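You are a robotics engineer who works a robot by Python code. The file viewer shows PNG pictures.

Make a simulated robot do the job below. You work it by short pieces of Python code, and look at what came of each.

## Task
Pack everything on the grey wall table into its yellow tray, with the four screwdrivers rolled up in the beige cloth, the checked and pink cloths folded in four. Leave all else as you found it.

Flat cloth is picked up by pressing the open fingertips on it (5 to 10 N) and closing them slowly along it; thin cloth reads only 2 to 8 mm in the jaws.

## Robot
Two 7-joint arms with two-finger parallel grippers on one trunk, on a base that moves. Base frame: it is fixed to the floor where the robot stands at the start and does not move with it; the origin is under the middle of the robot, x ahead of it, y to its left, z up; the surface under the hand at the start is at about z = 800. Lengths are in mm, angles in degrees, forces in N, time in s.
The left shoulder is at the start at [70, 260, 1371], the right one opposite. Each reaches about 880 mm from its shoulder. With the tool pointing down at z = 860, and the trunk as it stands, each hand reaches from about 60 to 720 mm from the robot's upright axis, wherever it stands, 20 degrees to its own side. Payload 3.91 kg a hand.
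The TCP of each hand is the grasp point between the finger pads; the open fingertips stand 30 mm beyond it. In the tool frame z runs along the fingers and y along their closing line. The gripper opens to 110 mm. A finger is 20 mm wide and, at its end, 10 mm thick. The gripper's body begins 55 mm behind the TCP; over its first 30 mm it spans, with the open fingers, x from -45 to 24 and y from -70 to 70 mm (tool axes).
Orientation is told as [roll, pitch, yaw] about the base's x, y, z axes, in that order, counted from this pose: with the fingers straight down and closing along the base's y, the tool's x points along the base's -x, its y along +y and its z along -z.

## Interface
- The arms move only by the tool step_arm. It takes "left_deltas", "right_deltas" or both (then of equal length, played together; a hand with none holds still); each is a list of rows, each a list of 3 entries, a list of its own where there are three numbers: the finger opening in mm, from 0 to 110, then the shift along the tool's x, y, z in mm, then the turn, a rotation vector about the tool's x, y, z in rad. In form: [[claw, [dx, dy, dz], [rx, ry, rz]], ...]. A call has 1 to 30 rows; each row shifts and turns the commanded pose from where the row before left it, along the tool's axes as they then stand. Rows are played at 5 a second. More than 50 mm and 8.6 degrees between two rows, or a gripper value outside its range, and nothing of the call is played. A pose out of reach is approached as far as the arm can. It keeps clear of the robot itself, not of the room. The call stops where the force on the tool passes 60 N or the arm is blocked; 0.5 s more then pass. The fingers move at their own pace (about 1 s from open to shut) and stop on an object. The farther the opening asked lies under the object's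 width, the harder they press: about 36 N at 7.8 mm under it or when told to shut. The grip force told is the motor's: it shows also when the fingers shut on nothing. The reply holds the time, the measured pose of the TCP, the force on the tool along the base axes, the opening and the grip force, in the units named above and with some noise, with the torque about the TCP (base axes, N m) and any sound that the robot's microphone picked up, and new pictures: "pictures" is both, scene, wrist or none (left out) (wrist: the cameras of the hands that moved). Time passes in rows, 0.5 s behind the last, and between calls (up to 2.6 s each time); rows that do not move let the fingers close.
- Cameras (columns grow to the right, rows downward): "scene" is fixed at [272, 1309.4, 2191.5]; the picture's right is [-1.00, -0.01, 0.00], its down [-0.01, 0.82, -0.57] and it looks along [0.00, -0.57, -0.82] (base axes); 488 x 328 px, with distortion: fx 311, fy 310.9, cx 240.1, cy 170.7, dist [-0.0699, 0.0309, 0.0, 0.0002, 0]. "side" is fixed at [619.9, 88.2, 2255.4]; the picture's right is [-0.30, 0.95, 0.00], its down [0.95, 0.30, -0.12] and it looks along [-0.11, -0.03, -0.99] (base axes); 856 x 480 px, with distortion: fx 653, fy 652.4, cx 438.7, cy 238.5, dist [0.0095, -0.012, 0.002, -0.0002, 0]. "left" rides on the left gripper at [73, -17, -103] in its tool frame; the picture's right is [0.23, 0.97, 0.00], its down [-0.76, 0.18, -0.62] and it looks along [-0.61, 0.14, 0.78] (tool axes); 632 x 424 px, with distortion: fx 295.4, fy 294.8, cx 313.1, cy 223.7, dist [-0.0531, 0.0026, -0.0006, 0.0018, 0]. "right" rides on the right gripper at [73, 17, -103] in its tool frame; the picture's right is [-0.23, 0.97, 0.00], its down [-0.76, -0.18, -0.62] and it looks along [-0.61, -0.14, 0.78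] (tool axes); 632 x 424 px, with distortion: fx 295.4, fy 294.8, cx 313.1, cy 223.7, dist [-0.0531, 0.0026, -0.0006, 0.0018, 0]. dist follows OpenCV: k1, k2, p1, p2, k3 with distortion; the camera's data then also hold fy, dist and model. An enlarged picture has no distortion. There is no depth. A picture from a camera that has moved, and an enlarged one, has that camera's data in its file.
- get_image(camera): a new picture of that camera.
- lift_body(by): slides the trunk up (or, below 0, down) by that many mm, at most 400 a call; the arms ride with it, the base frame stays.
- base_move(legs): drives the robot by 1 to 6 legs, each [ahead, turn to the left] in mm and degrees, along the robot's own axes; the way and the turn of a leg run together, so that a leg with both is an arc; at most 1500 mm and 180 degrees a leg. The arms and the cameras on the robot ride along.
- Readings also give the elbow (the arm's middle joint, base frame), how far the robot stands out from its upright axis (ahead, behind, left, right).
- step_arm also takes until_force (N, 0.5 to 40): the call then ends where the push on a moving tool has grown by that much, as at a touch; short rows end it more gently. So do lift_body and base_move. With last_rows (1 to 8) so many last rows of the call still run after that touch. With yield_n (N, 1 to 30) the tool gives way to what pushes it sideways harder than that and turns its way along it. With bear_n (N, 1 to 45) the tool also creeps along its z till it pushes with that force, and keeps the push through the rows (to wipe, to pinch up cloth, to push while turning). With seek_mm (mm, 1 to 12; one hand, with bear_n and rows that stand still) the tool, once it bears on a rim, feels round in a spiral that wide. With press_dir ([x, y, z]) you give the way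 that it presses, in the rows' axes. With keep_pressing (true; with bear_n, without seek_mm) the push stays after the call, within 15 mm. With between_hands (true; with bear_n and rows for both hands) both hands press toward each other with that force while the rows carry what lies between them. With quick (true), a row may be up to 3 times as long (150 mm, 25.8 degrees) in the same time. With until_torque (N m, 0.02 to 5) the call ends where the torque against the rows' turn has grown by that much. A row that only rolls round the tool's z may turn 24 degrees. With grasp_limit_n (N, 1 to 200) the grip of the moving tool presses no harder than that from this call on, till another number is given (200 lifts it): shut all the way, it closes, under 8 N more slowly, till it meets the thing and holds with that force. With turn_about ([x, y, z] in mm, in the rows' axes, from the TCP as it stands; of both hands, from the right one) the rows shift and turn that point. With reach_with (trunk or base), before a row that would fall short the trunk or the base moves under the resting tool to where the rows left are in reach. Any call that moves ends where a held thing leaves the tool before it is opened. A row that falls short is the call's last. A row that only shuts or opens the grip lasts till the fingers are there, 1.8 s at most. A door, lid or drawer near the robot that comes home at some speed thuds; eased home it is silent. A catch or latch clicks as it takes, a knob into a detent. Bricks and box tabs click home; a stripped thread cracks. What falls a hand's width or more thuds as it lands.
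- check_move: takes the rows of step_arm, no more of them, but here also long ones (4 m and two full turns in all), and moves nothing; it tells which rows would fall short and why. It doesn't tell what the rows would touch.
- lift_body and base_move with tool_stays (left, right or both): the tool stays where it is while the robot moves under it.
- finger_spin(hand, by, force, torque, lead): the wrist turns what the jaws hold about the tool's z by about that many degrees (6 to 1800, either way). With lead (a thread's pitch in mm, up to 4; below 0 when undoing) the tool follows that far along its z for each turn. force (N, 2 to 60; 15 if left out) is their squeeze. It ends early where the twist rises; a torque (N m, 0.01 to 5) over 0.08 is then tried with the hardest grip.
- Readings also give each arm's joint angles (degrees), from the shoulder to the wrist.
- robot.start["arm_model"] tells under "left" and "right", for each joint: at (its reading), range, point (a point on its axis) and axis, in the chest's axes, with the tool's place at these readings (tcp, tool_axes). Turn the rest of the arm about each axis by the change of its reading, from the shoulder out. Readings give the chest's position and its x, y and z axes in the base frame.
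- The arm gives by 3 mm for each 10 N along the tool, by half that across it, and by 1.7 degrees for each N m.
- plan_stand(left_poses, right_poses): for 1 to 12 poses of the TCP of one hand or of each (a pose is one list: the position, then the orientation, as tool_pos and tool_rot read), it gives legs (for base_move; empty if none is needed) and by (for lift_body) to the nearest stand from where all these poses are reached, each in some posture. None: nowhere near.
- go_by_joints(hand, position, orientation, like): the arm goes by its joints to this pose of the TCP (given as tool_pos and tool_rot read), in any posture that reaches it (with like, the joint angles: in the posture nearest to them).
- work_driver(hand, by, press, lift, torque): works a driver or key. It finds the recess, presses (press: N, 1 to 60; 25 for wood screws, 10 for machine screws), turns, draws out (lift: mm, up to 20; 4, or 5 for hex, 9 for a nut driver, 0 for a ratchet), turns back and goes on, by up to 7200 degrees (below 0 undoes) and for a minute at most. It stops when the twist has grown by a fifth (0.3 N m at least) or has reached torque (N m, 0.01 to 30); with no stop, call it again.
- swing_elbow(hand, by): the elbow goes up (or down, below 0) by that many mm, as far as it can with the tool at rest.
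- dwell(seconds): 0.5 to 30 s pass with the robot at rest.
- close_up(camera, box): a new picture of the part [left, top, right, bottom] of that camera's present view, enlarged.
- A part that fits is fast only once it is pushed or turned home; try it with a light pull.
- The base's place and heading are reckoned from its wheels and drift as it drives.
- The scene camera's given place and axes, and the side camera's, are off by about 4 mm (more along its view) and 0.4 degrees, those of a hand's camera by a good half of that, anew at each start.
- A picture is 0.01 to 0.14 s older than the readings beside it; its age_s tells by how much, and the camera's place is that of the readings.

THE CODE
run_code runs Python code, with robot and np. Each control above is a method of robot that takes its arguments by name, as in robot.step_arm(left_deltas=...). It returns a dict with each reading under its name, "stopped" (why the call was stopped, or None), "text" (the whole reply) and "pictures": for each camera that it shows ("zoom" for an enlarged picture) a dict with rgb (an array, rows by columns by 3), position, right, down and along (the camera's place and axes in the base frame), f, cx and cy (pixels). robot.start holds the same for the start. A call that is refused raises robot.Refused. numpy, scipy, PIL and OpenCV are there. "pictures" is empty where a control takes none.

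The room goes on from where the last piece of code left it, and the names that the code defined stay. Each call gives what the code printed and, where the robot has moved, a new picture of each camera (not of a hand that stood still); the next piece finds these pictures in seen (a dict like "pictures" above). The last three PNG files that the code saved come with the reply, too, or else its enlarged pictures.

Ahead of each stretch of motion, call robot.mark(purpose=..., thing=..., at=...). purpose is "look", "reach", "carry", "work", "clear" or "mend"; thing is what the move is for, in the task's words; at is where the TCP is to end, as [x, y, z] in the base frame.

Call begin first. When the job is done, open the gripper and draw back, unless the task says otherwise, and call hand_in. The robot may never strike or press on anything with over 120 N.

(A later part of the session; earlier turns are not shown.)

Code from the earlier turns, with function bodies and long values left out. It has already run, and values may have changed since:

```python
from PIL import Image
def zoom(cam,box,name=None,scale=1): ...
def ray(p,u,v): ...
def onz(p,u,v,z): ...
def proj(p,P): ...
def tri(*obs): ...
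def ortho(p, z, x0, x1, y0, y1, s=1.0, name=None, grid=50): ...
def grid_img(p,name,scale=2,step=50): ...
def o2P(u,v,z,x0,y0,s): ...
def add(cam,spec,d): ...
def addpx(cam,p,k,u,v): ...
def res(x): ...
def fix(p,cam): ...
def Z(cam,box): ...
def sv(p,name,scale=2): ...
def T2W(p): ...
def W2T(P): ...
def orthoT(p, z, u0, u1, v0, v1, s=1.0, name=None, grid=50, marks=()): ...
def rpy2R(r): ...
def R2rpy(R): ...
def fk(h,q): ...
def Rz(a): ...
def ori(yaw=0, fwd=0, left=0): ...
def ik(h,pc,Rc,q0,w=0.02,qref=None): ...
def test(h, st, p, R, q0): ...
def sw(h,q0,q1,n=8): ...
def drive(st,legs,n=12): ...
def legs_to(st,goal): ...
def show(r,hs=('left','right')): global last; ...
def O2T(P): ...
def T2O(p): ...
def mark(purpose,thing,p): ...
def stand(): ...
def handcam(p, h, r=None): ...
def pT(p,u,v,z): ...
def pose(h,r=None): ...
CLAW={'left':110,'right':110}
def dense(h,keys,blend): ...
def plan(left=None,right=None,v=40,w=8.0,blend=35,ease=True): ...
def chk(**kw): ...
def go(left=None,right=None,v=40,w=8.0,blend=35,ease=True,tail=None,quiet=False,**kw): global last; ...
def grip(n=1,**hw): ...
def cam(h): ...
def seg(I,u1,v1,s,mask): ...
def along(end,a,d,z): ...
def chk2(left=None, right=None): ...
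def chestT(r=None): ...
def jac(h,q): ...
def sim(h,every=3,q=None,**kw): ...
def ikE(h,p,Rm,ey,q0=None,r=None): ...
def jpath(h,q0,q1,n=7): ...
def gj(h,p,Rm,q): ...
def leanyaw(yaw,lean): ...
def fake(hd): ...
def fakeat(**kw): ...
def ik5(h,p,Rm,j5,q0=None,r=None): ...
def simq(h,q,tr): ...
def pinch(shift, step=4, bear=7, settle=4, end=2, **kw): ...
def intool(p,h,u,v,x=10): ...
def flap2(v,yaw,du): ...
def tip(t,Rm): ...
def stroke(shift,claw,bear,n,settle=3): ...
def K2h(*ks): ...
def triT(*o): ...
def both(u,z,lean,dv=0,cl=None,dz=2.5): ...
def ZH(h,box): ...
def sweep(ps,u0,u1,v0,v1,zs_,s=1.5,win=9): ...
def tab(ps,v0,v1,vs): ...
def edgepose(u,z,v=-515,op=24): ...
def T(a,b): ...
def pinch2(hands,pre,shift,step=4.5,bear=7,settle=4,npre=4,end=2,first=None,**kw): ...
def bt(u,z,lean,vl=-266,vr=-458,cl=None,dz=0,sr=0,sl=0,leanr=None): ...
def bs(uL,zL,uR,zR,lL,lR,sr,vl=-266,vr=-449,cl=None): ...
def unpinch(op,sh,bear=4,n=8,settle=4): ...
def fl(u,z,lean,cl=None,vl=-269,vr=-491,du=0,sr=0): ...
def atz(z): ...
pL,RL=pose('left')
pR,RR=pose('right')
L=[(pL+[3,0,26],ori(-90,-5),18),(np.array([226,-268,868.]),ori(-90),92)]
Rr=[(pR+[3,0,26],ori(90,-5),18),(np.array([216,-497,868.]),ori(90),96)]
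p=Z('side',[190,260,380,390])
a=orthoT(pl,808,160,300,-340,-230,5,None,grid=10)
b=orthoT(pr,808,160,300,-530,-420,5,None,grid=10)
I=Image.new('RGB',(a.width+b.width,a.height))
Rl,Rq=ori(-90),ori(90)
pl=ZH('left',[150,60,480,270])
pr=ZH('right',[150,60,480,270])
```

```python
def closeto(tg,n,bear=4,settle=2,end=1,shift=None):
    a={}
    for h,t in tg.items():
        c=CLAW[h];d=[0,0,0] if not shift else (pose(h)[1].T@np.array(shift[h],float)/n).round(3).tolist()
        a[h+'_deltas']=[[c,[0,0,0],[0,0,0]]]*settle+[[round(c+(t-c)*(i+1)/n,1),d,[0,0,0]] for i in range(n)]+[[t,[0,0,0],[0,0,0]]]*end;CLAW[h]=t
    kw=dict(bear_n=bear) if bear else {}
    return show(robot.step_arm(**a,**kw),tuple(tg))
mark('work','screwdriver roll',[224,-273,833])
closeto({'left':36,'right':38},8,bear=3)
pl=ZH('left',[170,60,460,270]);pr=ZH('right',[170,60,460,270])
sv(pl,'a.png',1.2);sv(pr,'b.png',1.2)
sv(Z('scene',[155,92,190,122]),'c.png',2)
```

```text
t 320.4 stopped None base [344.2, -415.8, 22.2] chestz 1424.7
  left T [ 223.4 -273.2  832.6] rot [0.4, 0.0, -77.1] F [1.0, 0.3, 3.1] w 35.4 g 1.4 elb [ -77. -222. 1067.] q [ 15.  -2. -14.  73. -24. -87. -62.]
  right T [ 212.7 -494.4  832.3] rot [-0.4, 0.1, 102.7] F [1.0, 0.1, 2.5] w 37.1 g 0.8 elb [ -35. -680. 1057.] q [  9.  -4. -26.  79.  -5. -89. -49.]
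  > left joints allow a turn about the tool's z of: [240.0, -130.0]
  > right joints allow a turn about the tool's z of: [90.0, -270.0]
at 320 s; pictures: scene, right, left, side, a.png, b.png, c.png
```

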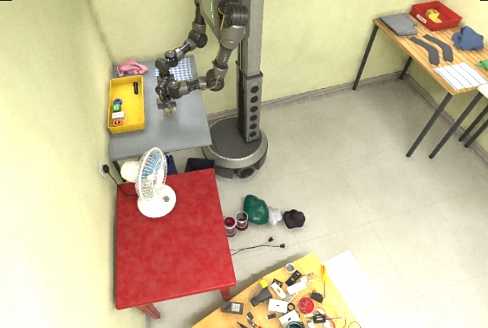

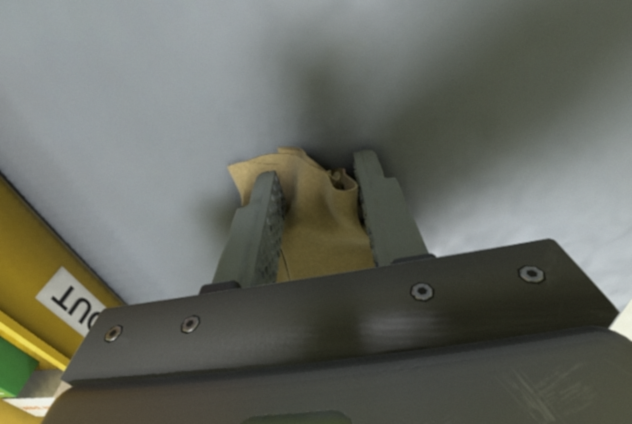

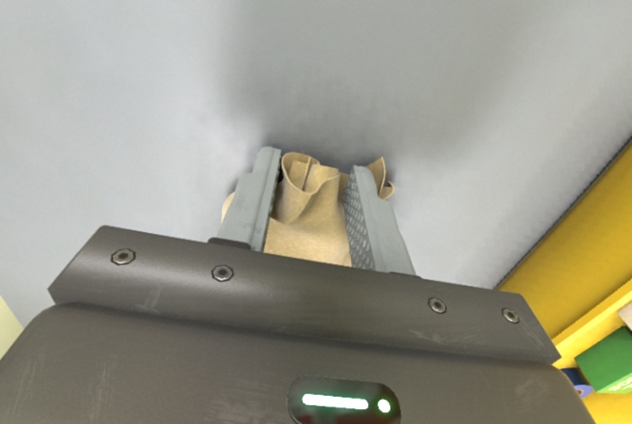

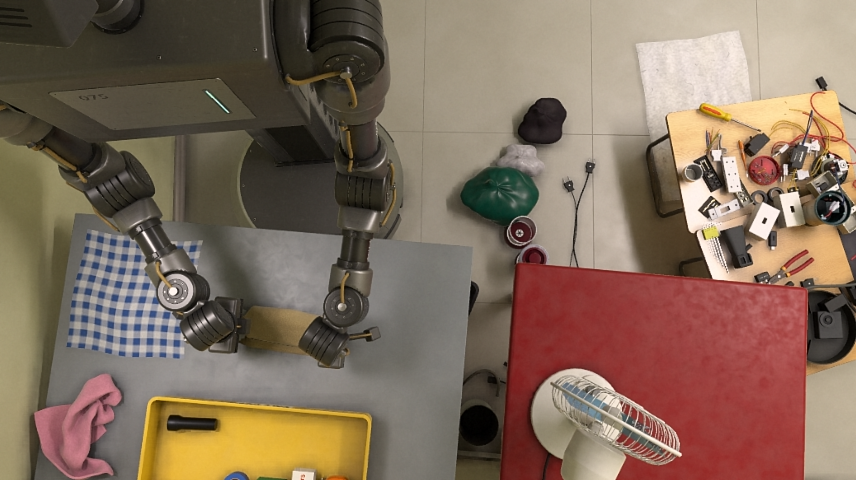

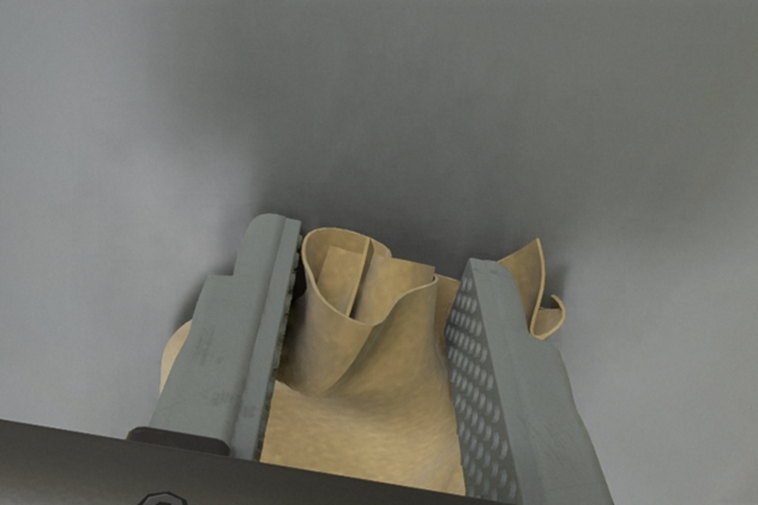

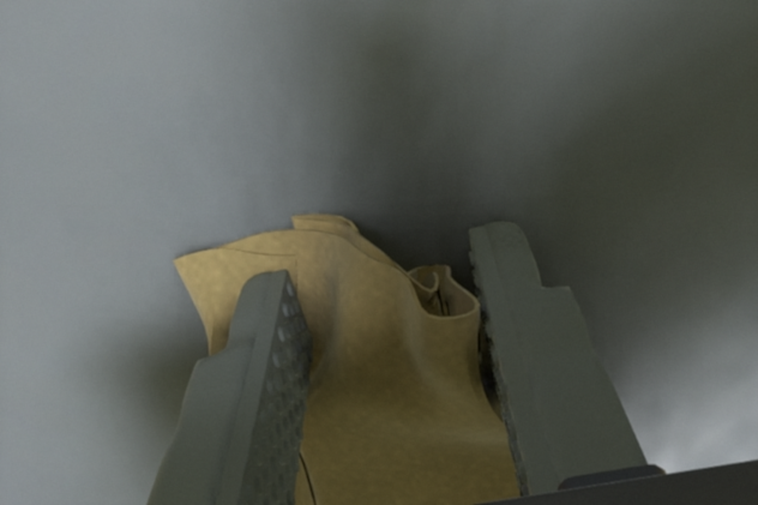

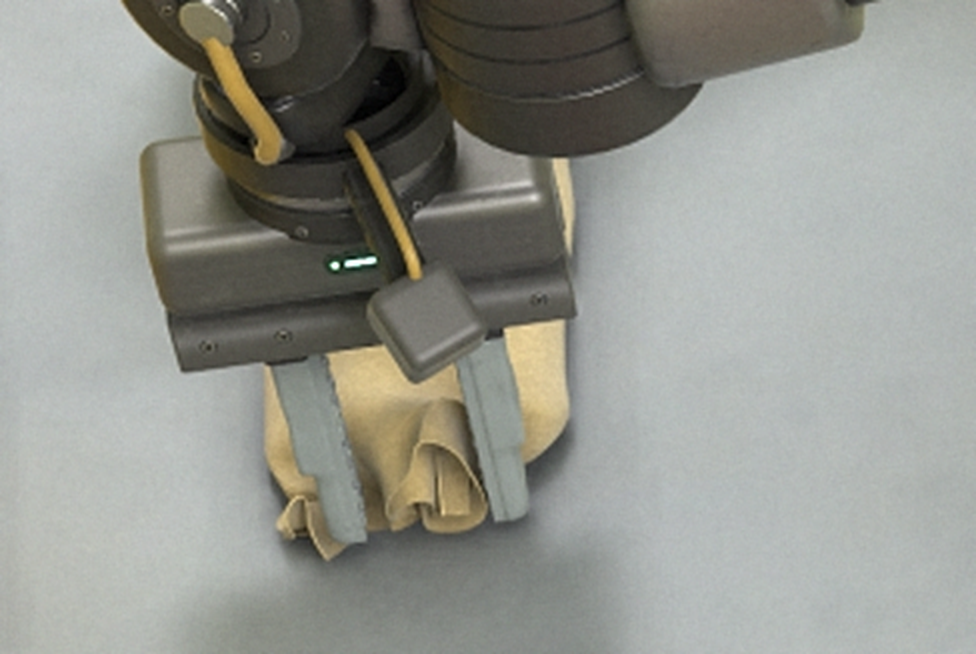

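```python
closeto({'left':0,'right':0},7,bear=2.5,settle=0,end=3,shift={'left':(0,-2,0),'right':(0,2,0)})
pl=ZH('left',[170,60,460,270]);pr=ZH('right',[170,60,460,270])
sv(pl,'a.png',1.2);sv(pr,'b.png',1.2)
sv(Z('scene',[155,92,190,122]),'c.png',2)
```

```text
t 327.5 stopped None base [344.2, -415.8, 22.2] chestz 1424.7
  left T [ 222.7 -275.1  835.2] rot [0.0, 0.1, -77.1] F [0.0, 3.0, 2.4] w 6.8 g 13.7 elb [ -76. -224. 1067.] q [ 15.  -3. -14.  73. -24. -88. -62.]
  right T [ 211.9 -493.4  833.4] rot [-0.3, 0.1, 102.5] F [1.6, -2.9, 2.5] w 8.2 g 13.0 elb [ -35. -680. 1057.] q [  9.  -4. -26.  80.  -5. -89. -49.]
  > left joints allow a turn about the tool's z of: [240.0, -130.0]
  > right joints allow a turn about the tool's z of: [90.0, -270.0]
at 328 s; pictures: scene, right, left, side, a.png, b.png, c.png
```

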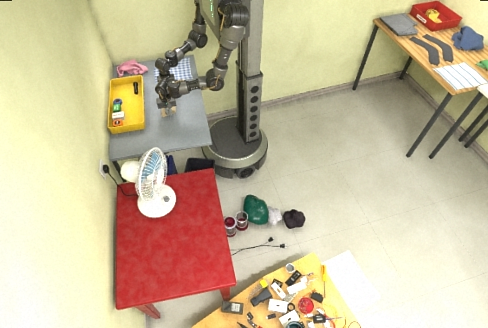

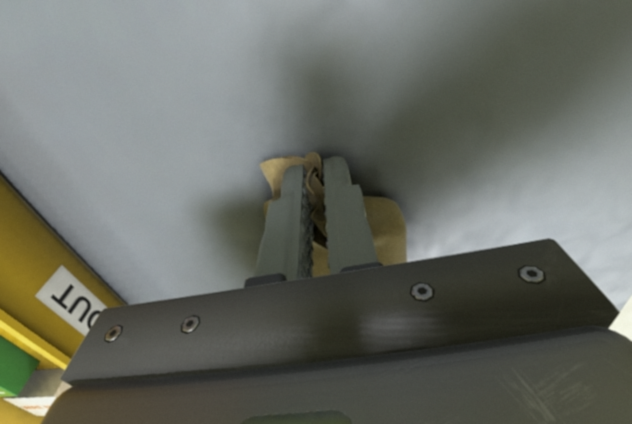

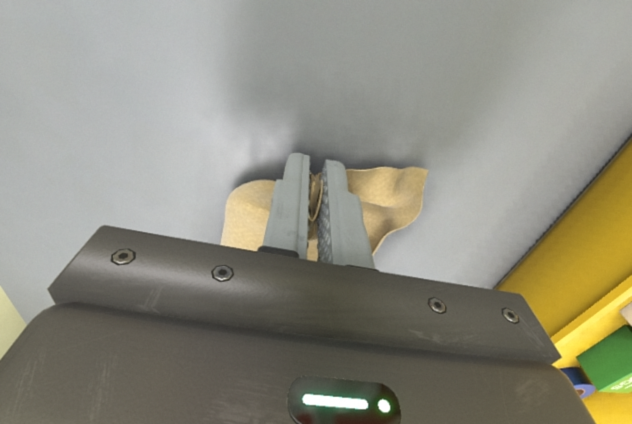

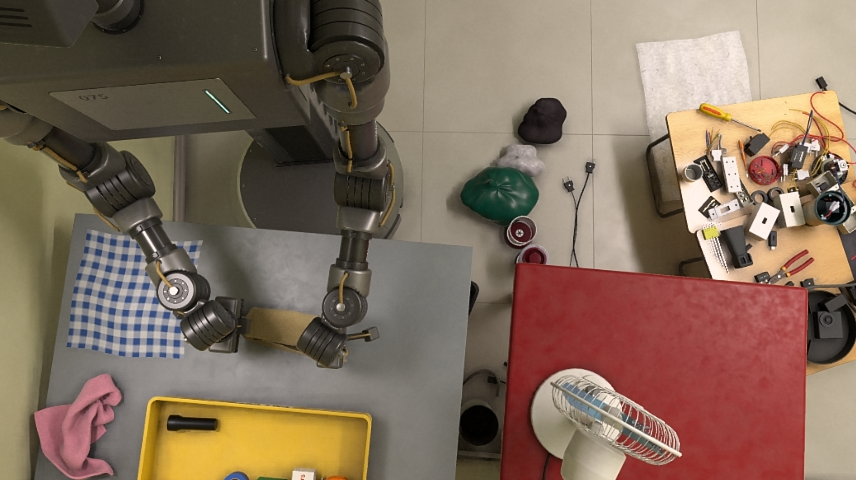

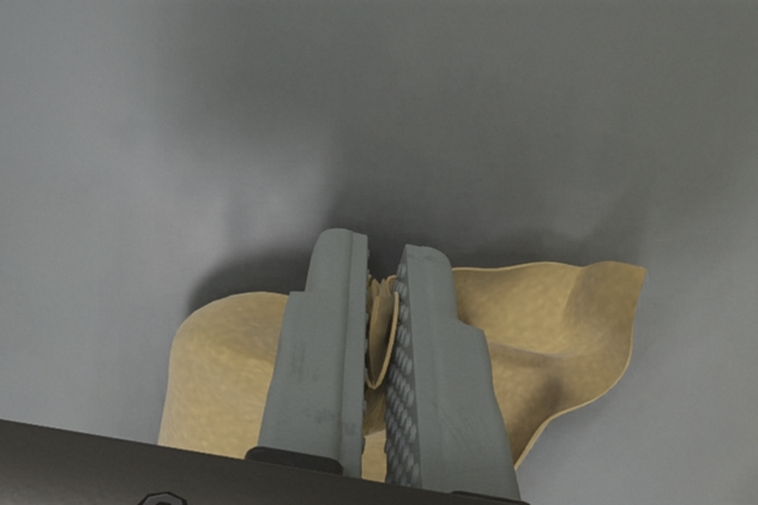

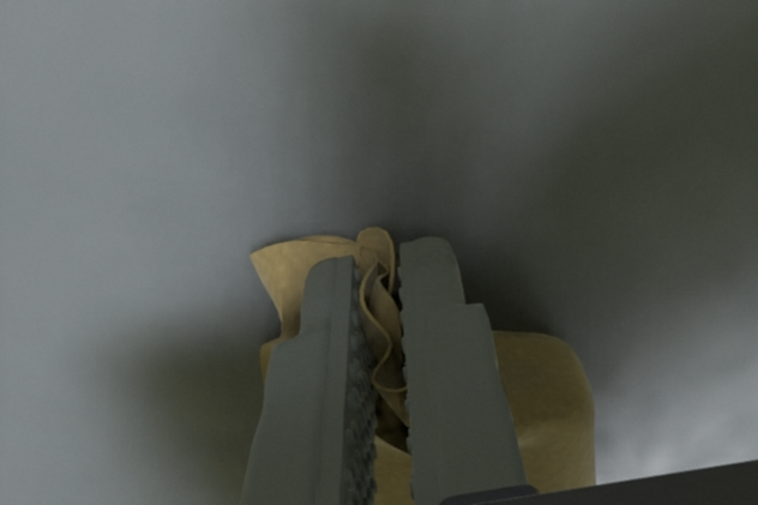

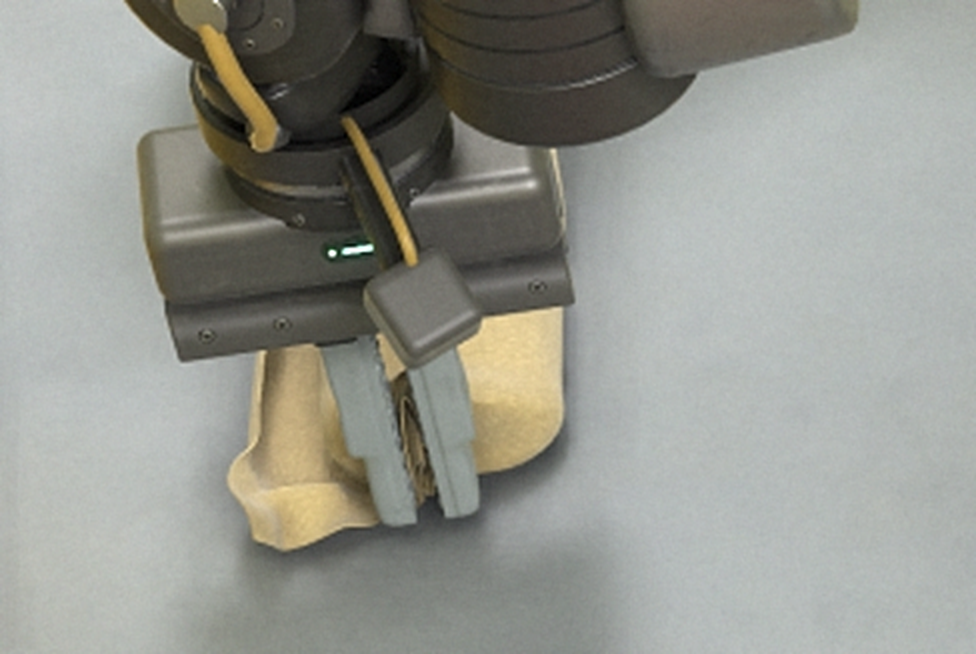

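```python
print(pose('left'), pose('right'), CLAW)
```

```text
(array([ 222.74505146, -275.14403057,  835.2       ]), array([[-3.81084017e-03,  9.99992739e-01, -6.65117757e-06],
       [ 9.99991216e-01,  3.81084597e-03,  1.74531569e-03],
       [ 1.74532837e-03,  1.08420217e-19, -9.99998477e-01]])) (array([ 211.86948015, -493.38037482,  833.4       ]), array([[-0.00317045, -0.9999813 ,  0.0052304 ],
       [-0.99999345,  0.00316127, -0.0017619 ],
       [ 0.00174533, -0.00523596, -0.99998477]])) {'left': 0, 'right': 0}
at 328 s; pictures: none, as the robot has not moved
```

```python
a=Z('side',[170,230,390,420]); sv(a,'a.png',1)
b=cam('left'); sv(b,'b.png',1.5)
c=cam('right'); sv(c,'c.png',1.5)
```

```text
at 328 s; pictures: a.png, b.png, c.png
```

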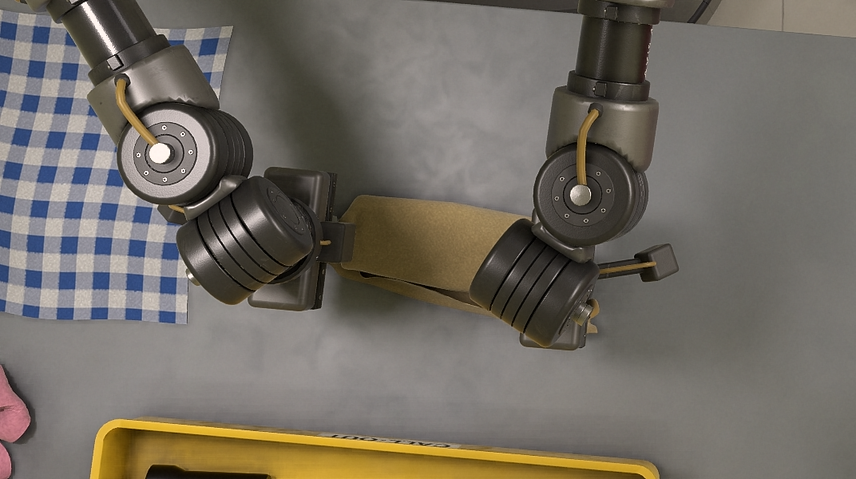

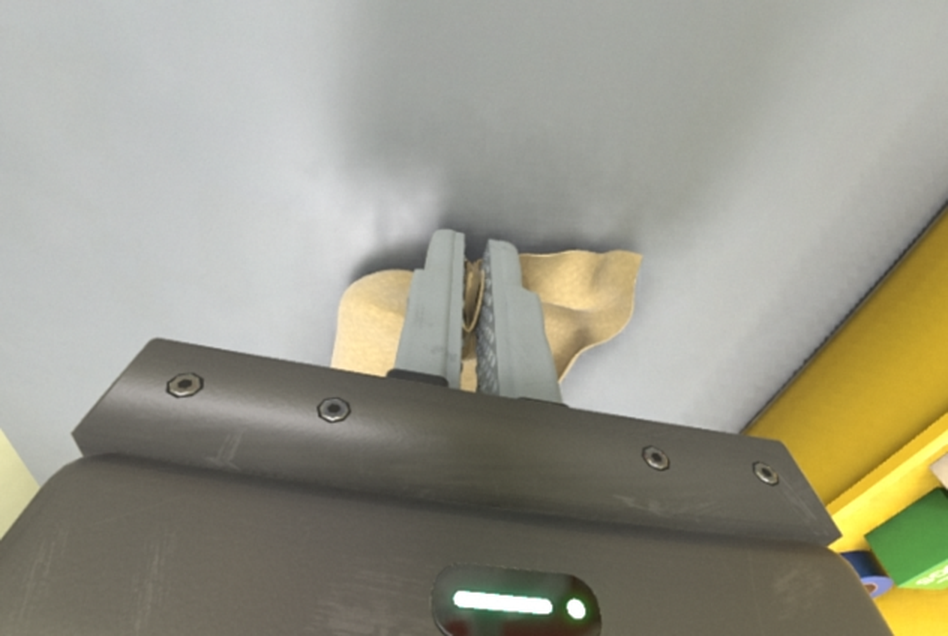

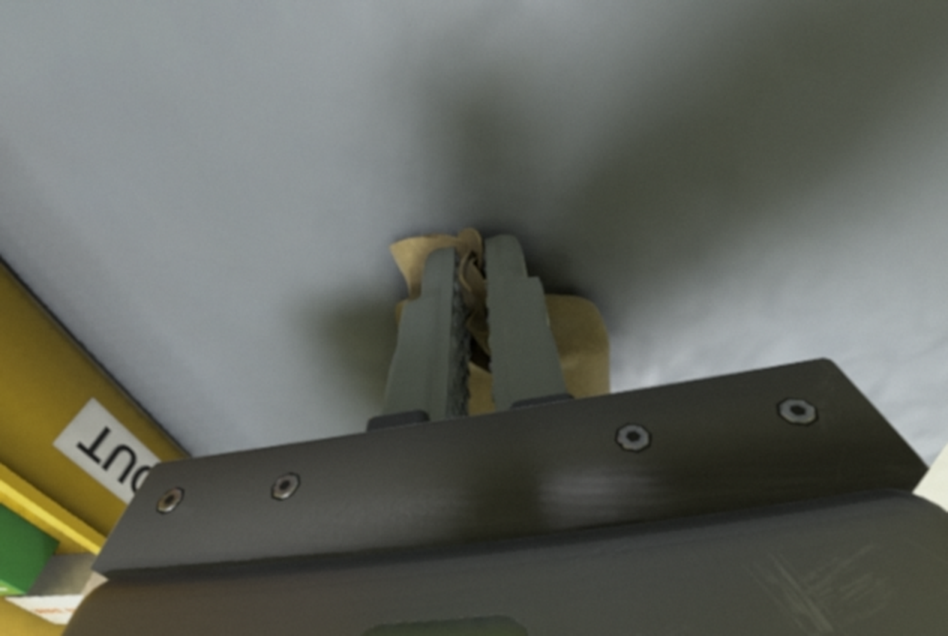

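```python
a=Z('side',[235,290,335,375]); sv(a,'a.png',1.6)
b=Z('scene',[145,80,205,125]); sv(b,'b.png',2.2)
print(a['rgb'].shape,b['rgb'].shape)
```

```text
(479, 856, 3) (327, 488, 3)
at 328 s; pictures: a.png, b.png
```

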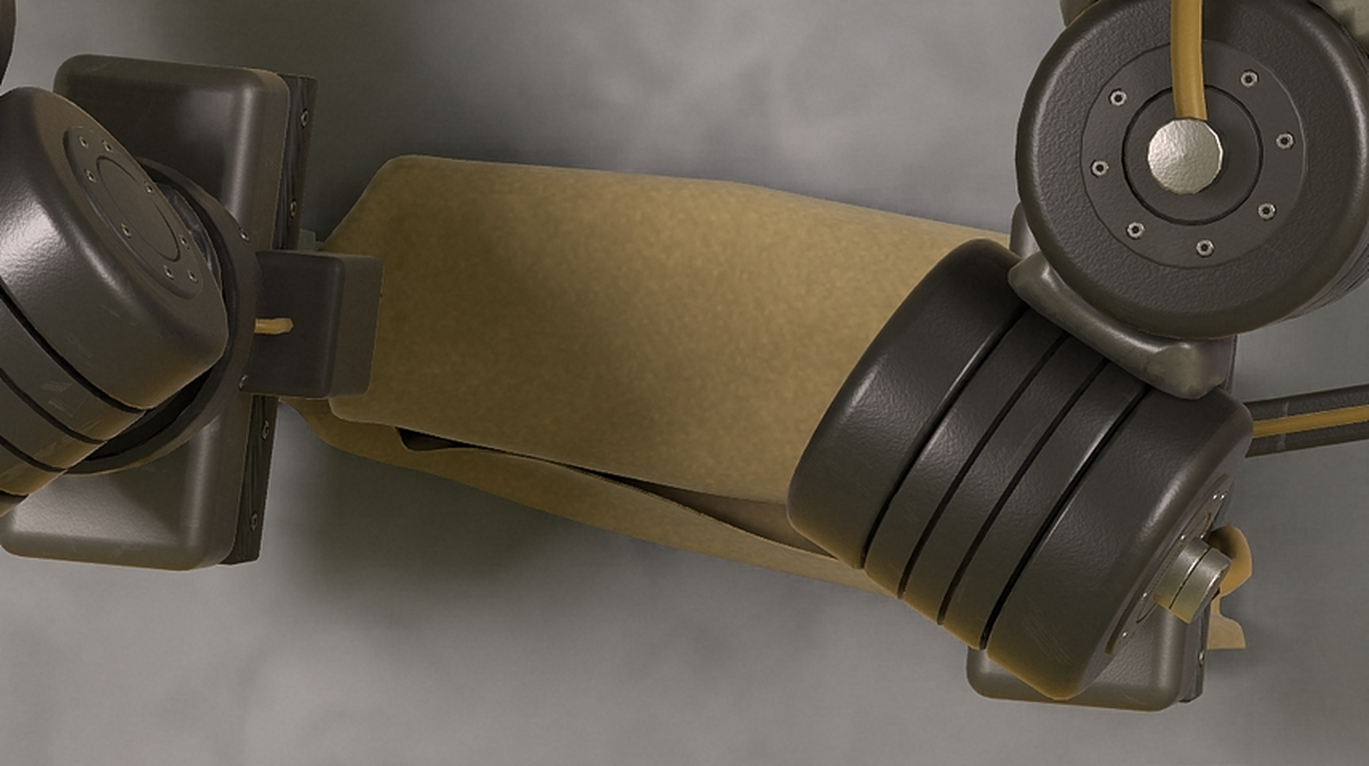

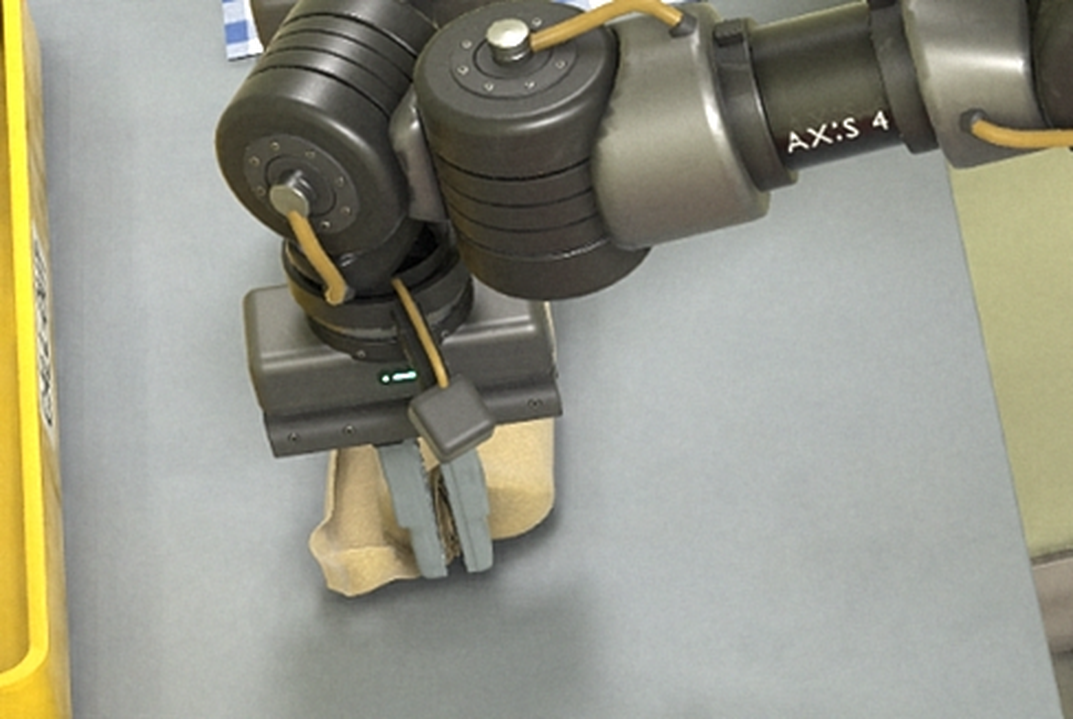

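```python
pl,Rl=pose('left');pr,Rr_=pose('right')
mark('carry','screwdrivers rolled in the beige cloth',[460,-330,850])
go(left=[(pl+[0,0.5,5],Rl,0),(pl+[-1,0.5,18],Rl,0)],right=[(pr+[0,-0.5,5.5],Rr_,0),(pr+[1,-0.5,19.5],Rr_,0)],v=4,tail=[0,0,0])
a=Z('scene',[145,80,205,125]); sv(a,'a.png',2)
b=ZH('left',[210,110,450,290]); sv(b,'b.png',1.3)
c=ZH('right',[210,110,450,290]); sv(c,'c.png',1.3)
```

```text
t 329.4 stopped None base [344.2, -415.8, 22.2] chestz 1424.7
  left T [ 222.4 -274.4  851.9] rot [0.0, 0.2, -77.2] F [0.0, 1.4, -0.8] w 4.4 g 36.0 elb [ -79. -229. 1066.] q [ 14.  -3. -12.  77. -25. -91. -62.]
  right T [ 212.8 -492.9  852.2] rot [-0.3, 0.1, 102.6] F [0.4, -1.1, -1.4] w 3.4 g 36.3 elb [ -37. -678. 1057.] q [  9.  -4. -25.  83.  -6. -93. -49.]
  > left joints allow a turn about the tool's z of: [240.0, -170.0]
  > right joints allow a turn about the tool's z of: [130.0, -200.0]
  rows 9 err {'left': array([ 0.6,  0.2, -1.3]), 'right': array([-0.1,  1. , -0.7])}
at 330 s; pictures: scene, right, left, side, a.png, b.png, c.png
```

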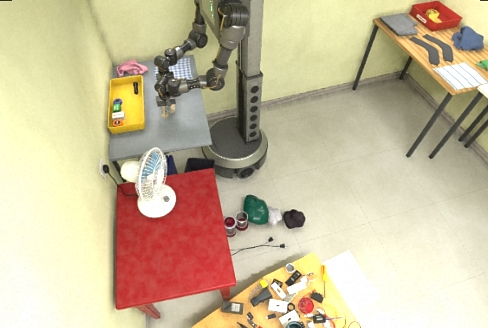

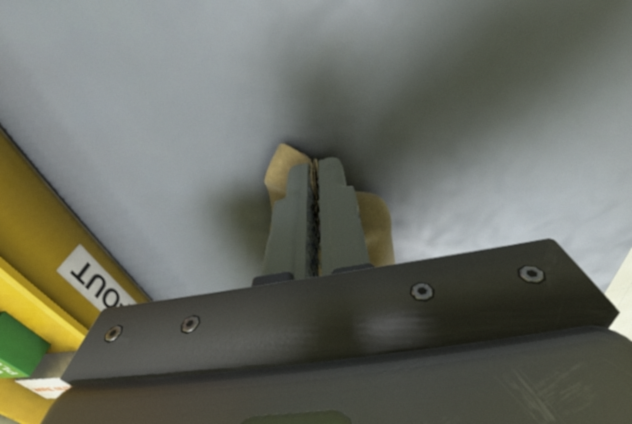

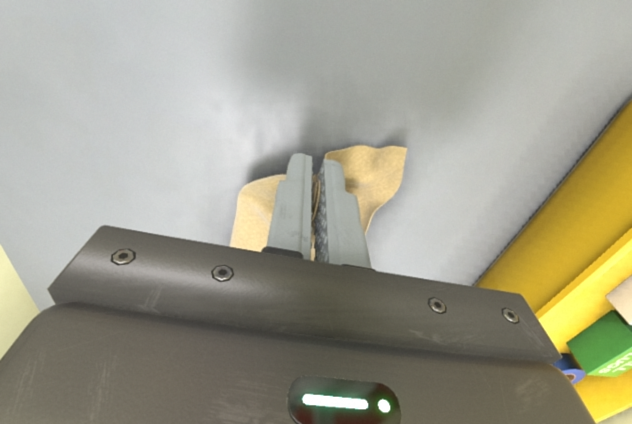

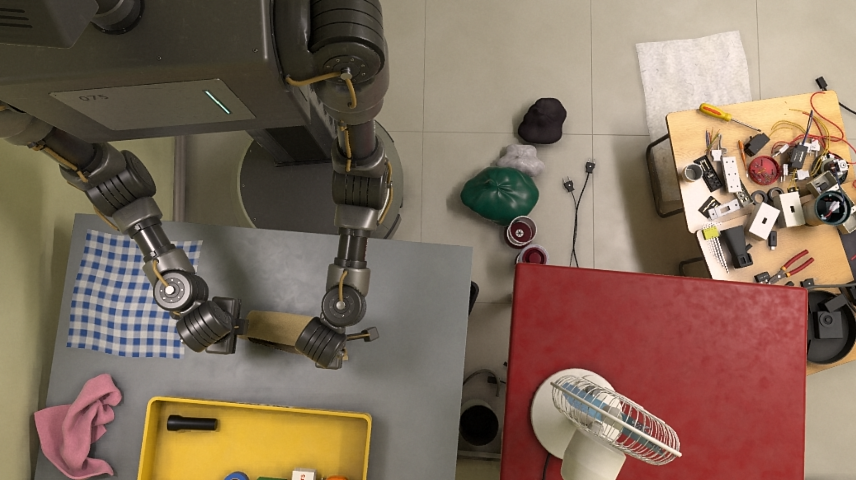

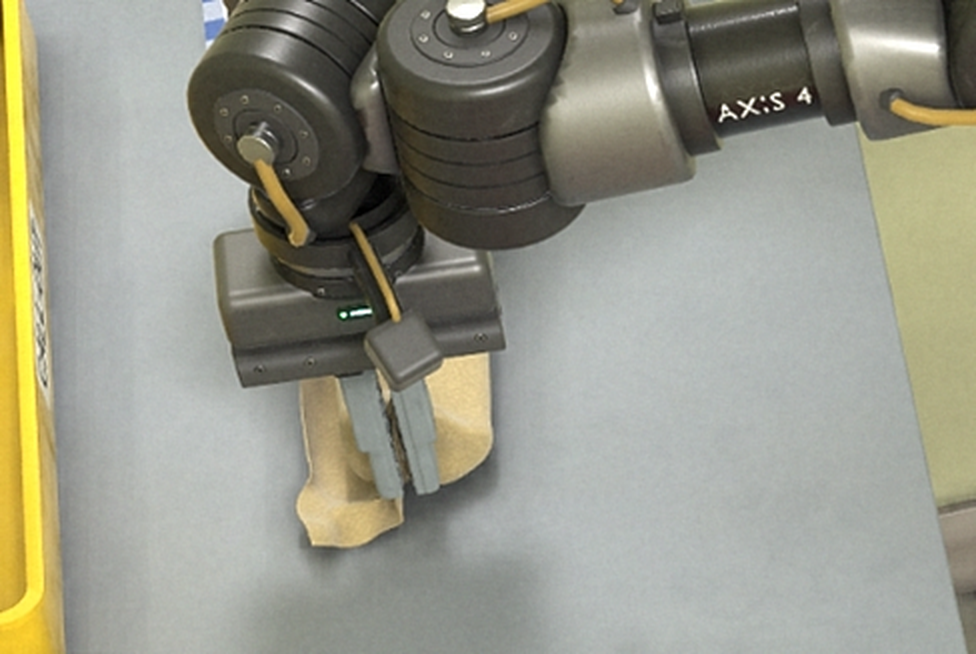

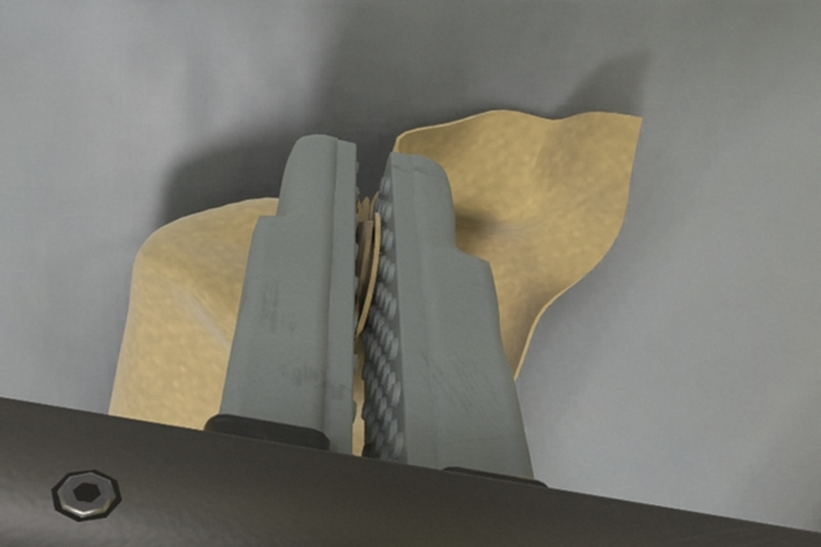

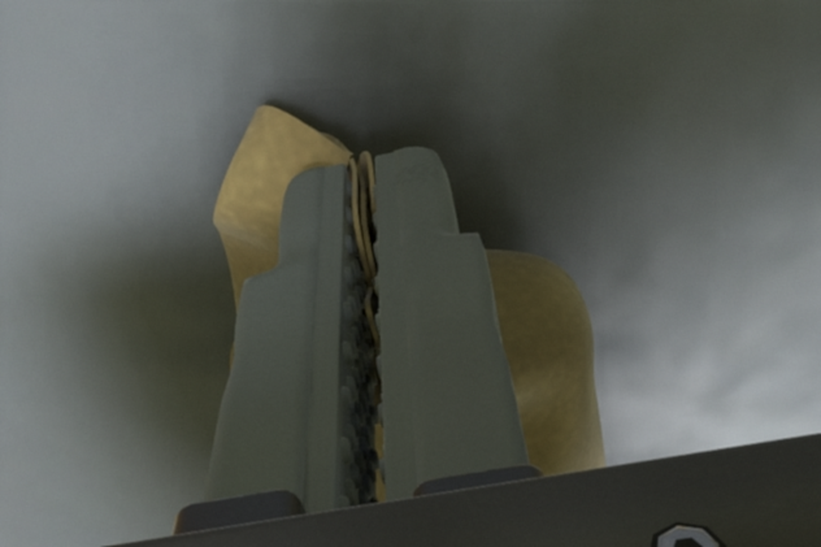

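```python
pl,Rl=pose('left');pr,Rr_=pose('right')
sp=np.linalg.norm((pl-pr)[:2]);print(sp)
def rb(u,z,lean,vl,du=0,cl=0,sr=0,spc=219.0):
    Rl,Rq=ori(-90,lean),ori(90,lean,sr)
    return dict(left=(tip([u,vl,z],Rl)[0],Rl,cl),right=(tip([u+du,vl-spc,z],Rq)[0],Rq,cl))
K=K2h(rb(250,868,4,-266,-6),rb(320,905,9,-246,-2),rb(432,905,13,-225))
chk(**K,v=25)
for h in('left','right'):
    for k in (rb(432,905,13,-225),):
        print(h,ikE(h,k[h][0],k[h][1],260))
    for k in (rb(432,820,13,-225),rb(462,805,11,-225),rb(455,900,11,-225)):
        print(h,ikE(h,k[h][0],k[h][1],260,r=atz(1340)))
```

```text
218.63439802556226
rows 11
every row is in reach
left (array([ 49.19215984,   0.62098149, -22.31467534,  35.68924828,
       -37.99554319, -64.14031872, -46.35987539]), 0.012553504664128957)
left (array([ 49.20457758,   0.61412878, -22.35673354,  35.60932806,
       -37.94012722, -64.06802457, -46.39284266]), 0.012678578160724416)
left (array([ 57.52818645,  -8.61014516,  -5.74867808,  10.51356703,
        -0.27957902, -56.18209364, -89.22955969]), 7.482717829565127)
left (array([ 55.42569909,  -1.68876588, -12.77630247,  36.12282847,
       -43.73819105, -76.07912707, -46.39942801]), 0.024598805502730834)
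right (array([ 49.70131855,  -4.04542734, -37.12257269,  38.89699529,
       -45.40025189, -66.26891841,  -4.91244179]), 0.06781120354710247)
right (array([ 49.68323551,  -4.05625827, -37.12924631,  38.85794018,
       -45.29292042, -66.24166326,  -5.00938712]), 0.06799649756342484)
right (array([ 53.1754336 , -11.11420552, -24.70191045,  20.30348609,
       -15.71099053, -62.9745538 , -40.79246428]), 0.25324376054752923)
right (array([ 56.12727147,  -5.94999402, -24.66013219,  37.74162538,
       -57.31750683, -76.19832139,  -2.19620547]), 0.06273311026569198)
at 333 s; pictures: scene, side
```

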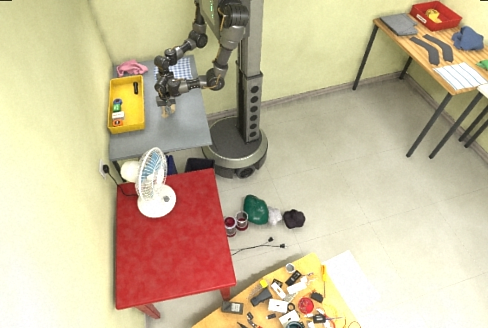

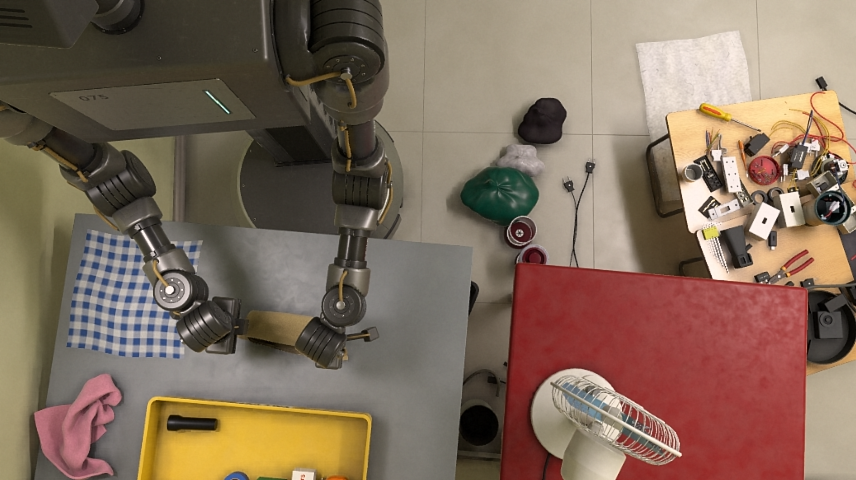

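```python
K=K2h(rb(245,870,4,-267,-6,spc=218.7),rb(315,915,9,-247,-2,spc=218.7),rb(432,920,13,-225,spc=218.7))
mark('carry','screwdrivers rolled in the beige cloth',[425,-335,950])
go(**K,v=20,tail=[0,0])
a=Z('scene',[105,85,185,140]); sv(a,'a.png',2)
b=ZH('left',[170,70,490,310]); sv(b,'b.png',1.3)
c=ZH('right',[170,70,490,310]); sv(c,'c.png',1.3)
```

```text
t 336.3 stopped None base [344.2, -415.8, 22.2] chestz 1424.7
  left T [ 424.2 -224.9  950.2] rot [13.2, 0.1, -77.3] F [0.0, 0.5, -0.7] w 4.4 g 35.5 elb [  76. -199. 1169.] q [ 43.  -3. -11.  47. -21. -76. -68.]
  right T [ 425.4 -444.9  948.9] rot [-12.9, -0.4, 102.6] F [0.1, -0.2, -1.2] w 3.4 g 36.4 elb [ 127. -621. 1154.] q [ 39.  -9. -23.  53.  -6. -81. -50.]
  > left joints allow a turn about the tool's z of: [230.0, -160.0]
  > right joints allow a turn about the tool's z of: [70.0, -250.0]
  rows 16 err {'left': array([-1.1,  0.1,  1. ]), 'right': array([ 0.2, -1.2, -0.3])}
at 337 s; pictures: scene, right, left, side, a.png, b.png, c.png
```

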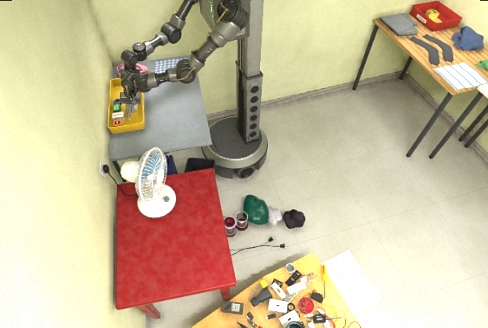

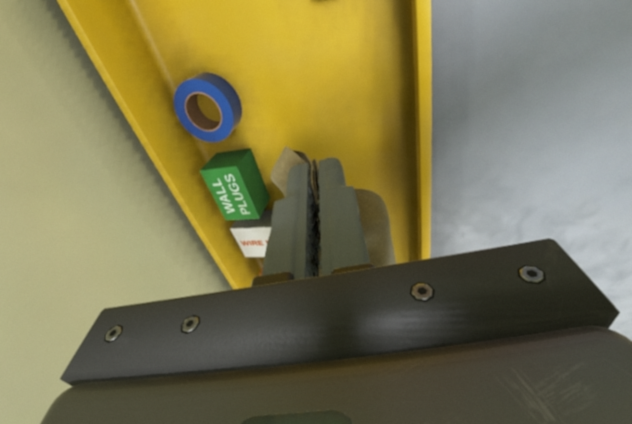

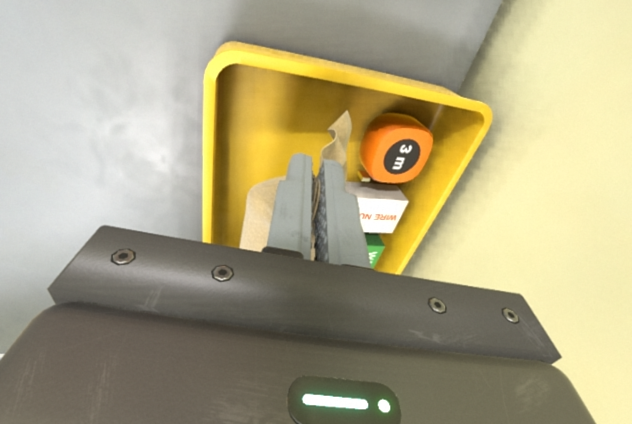

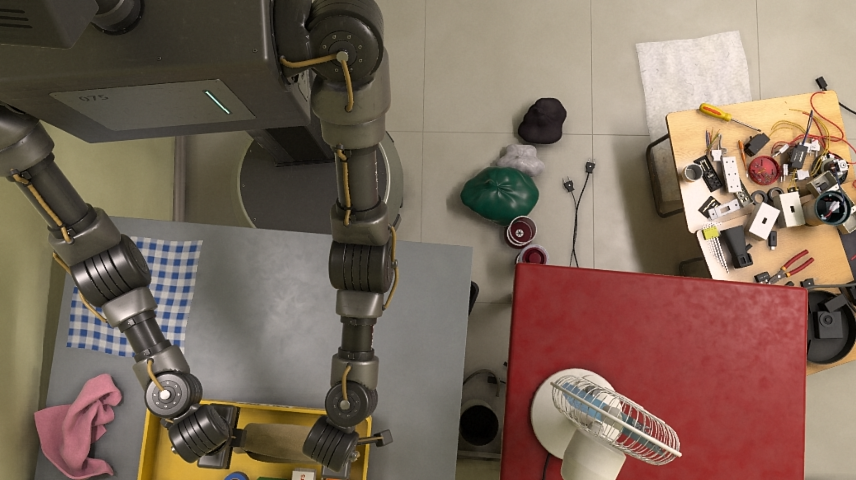

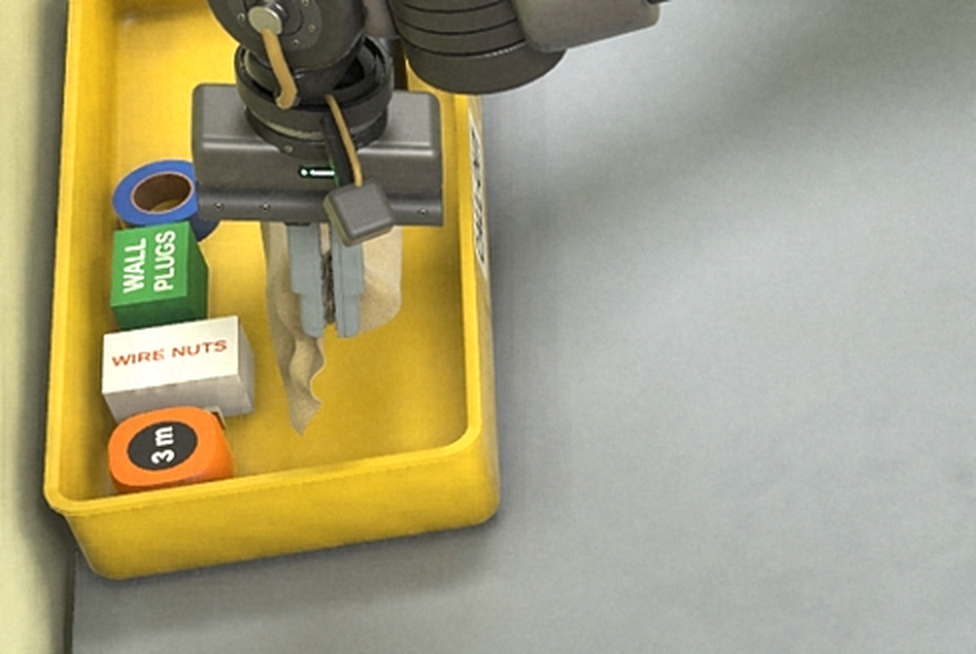

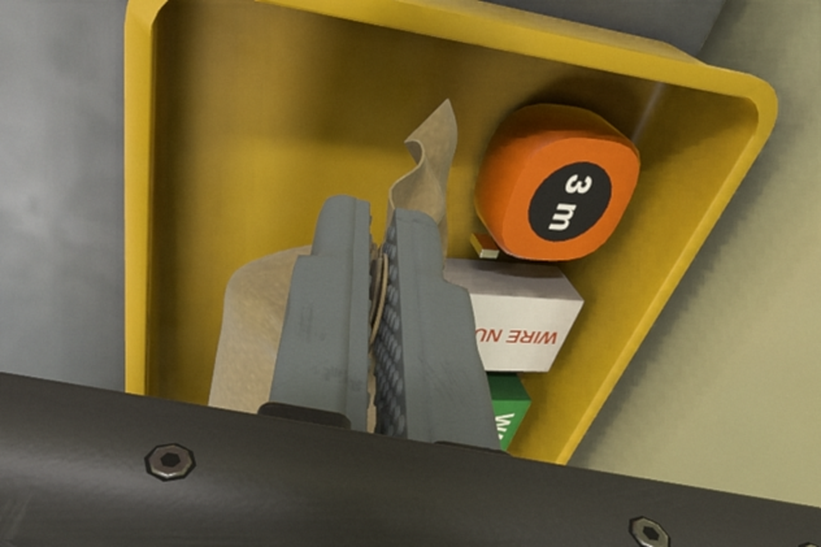

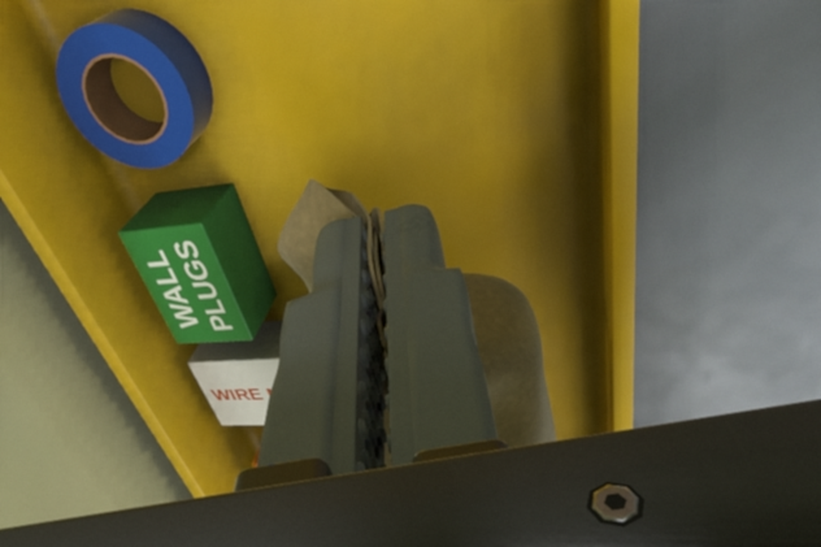

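```python
try:
    print('tail tip',triT([a,b],[(303/2,433/2),(448/1.3,99/1.3)]))
except Exception as e: print(e)
s=Z('side',[200,390,400,480]); sv(s,'a.png',1.4)
```

```text
not enough values to unpack (expected 3, got 2)
at 337 s; pictures: a.png
```

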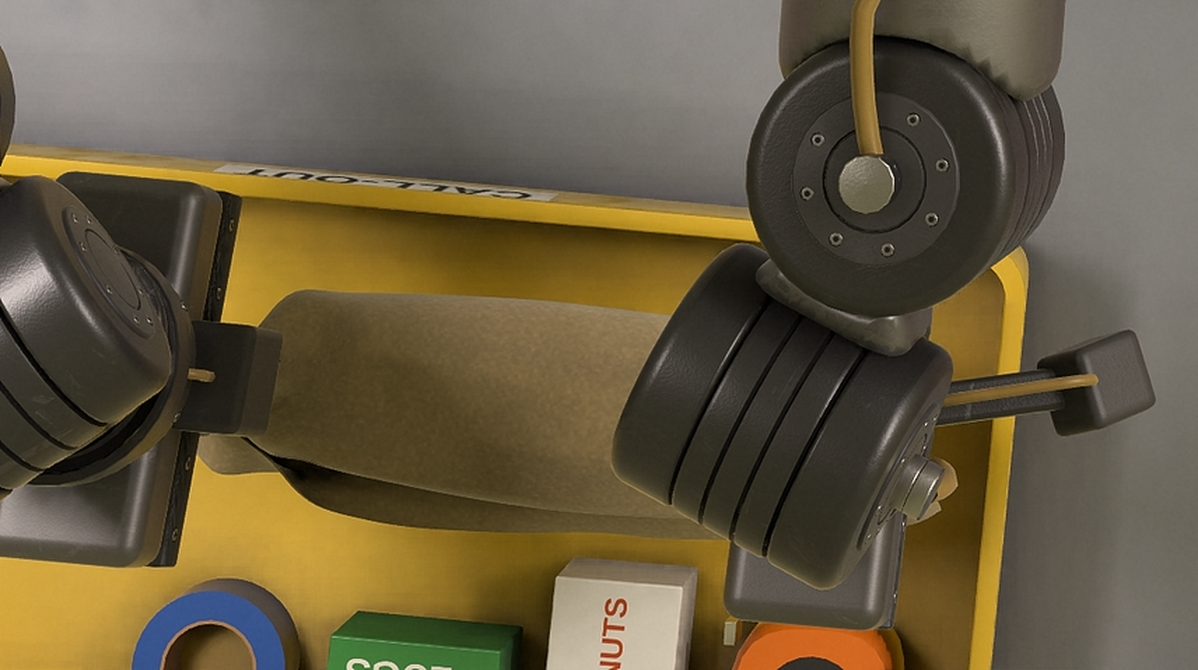

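```python
print('tail tip',triT((a,303/2,433/2),(b,448/1.3,99/1.3)))
for px in [(305,291),(560,303),(660,315),(400,520),(600,537),(205,465),(958,485)]:
    print(px,pT(s,px[0]/1.4,px[1]/1.4,935),pT(s,px[0]/1.4,px[1]/1.4,905))
```

```text
tail tip (array([ 462. , -205.7,  867.5]), [1.3, 1.3])
(305, 291) [ 397.5 -412.   935. ] [ 403. -420.  905.]
(560, 303) [ 394.2 -328.4  935. ] [ 399.7 -334.5  905. ]
(660, 315) [ 395.2 -295.4  935. ] [ 400.7 -300.7  905. ]
(400, 520) [ 467.  -372.7  935. ] [ 474.1 -379.8  905. ]
(600, 537) [ 466.8 -307.3  935. ] [ 473.9 -312.9  905. ]
(205, 465) [ 455.2 -438.   935. ] [ 462.  -446.5  905. ]
(958, 485) [ 440.6 -193.   935. ] [ 447.1 -195.9  905. ]
at 337 s; pictures: none, as the robot has not moved
```

```python
mark('carry','screwdrivers rolled in the beige cloth',[455,-345,836])
show(robot.lift_body(by=-52))
show(robot.lift_body(by=-50,tool_stays='both'))
K=K2h(rb(436,858,13,-232,spc=219),rb(452,832,12,-235,spc=219),rb(463,809,11,-235,spc=219))
chk(**K,v=10)
a=Z('scene',[105,85,185,140]); sv(a,'a.png',2)
```

```text
t 338.1 stopped None base [344.2, -415.8, 22.2] chestz 1373.2
  left T [ 424.9 -225.   898.2] rot [13.2, 0.1, -77.3] F [0.1, 0.6, -0.8] w 4.4 g 35.9 elb [  77. -201. 1117.] q [ 43.  -3. -11.  47. -19. -76. -70.]
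  right T [ 425.6 -444.5  896.9] rot [-12.8, -0.4, 102.6] F [0.2, -0.2, -1.2] w 3.4 g 35.9 elb [ 126. -620. 1102.] q [ 39.  -9. -23.  53.  -5. -81. -51.]
t 339.5 stopped None base [344.2, -415.8, 22.2] chestz 1324.8
  left T [ 424.8 -225.6  898.4] rot [13.2, 0.1, -77.3] F [0.0, 0.8, -1.0] w 4.4 g 36.2 elb [  76. -205. 1068.] q [ 42.  -4.  -7.  56. -23. -85. -68.]
  right T [ 425.7 -444.5  897.1] rot [-12.8, -0.4, 102.6] F [0.3, -0.3, -1.3] w 3.4 g 35.7 elb [ 128. -620. 1055.] q [ 39.  -9. -21.  62.  -7. -90. -50.]
rows 8
every row is in reach
at 340 s; pictures: scene, right, left, side, a.png
```

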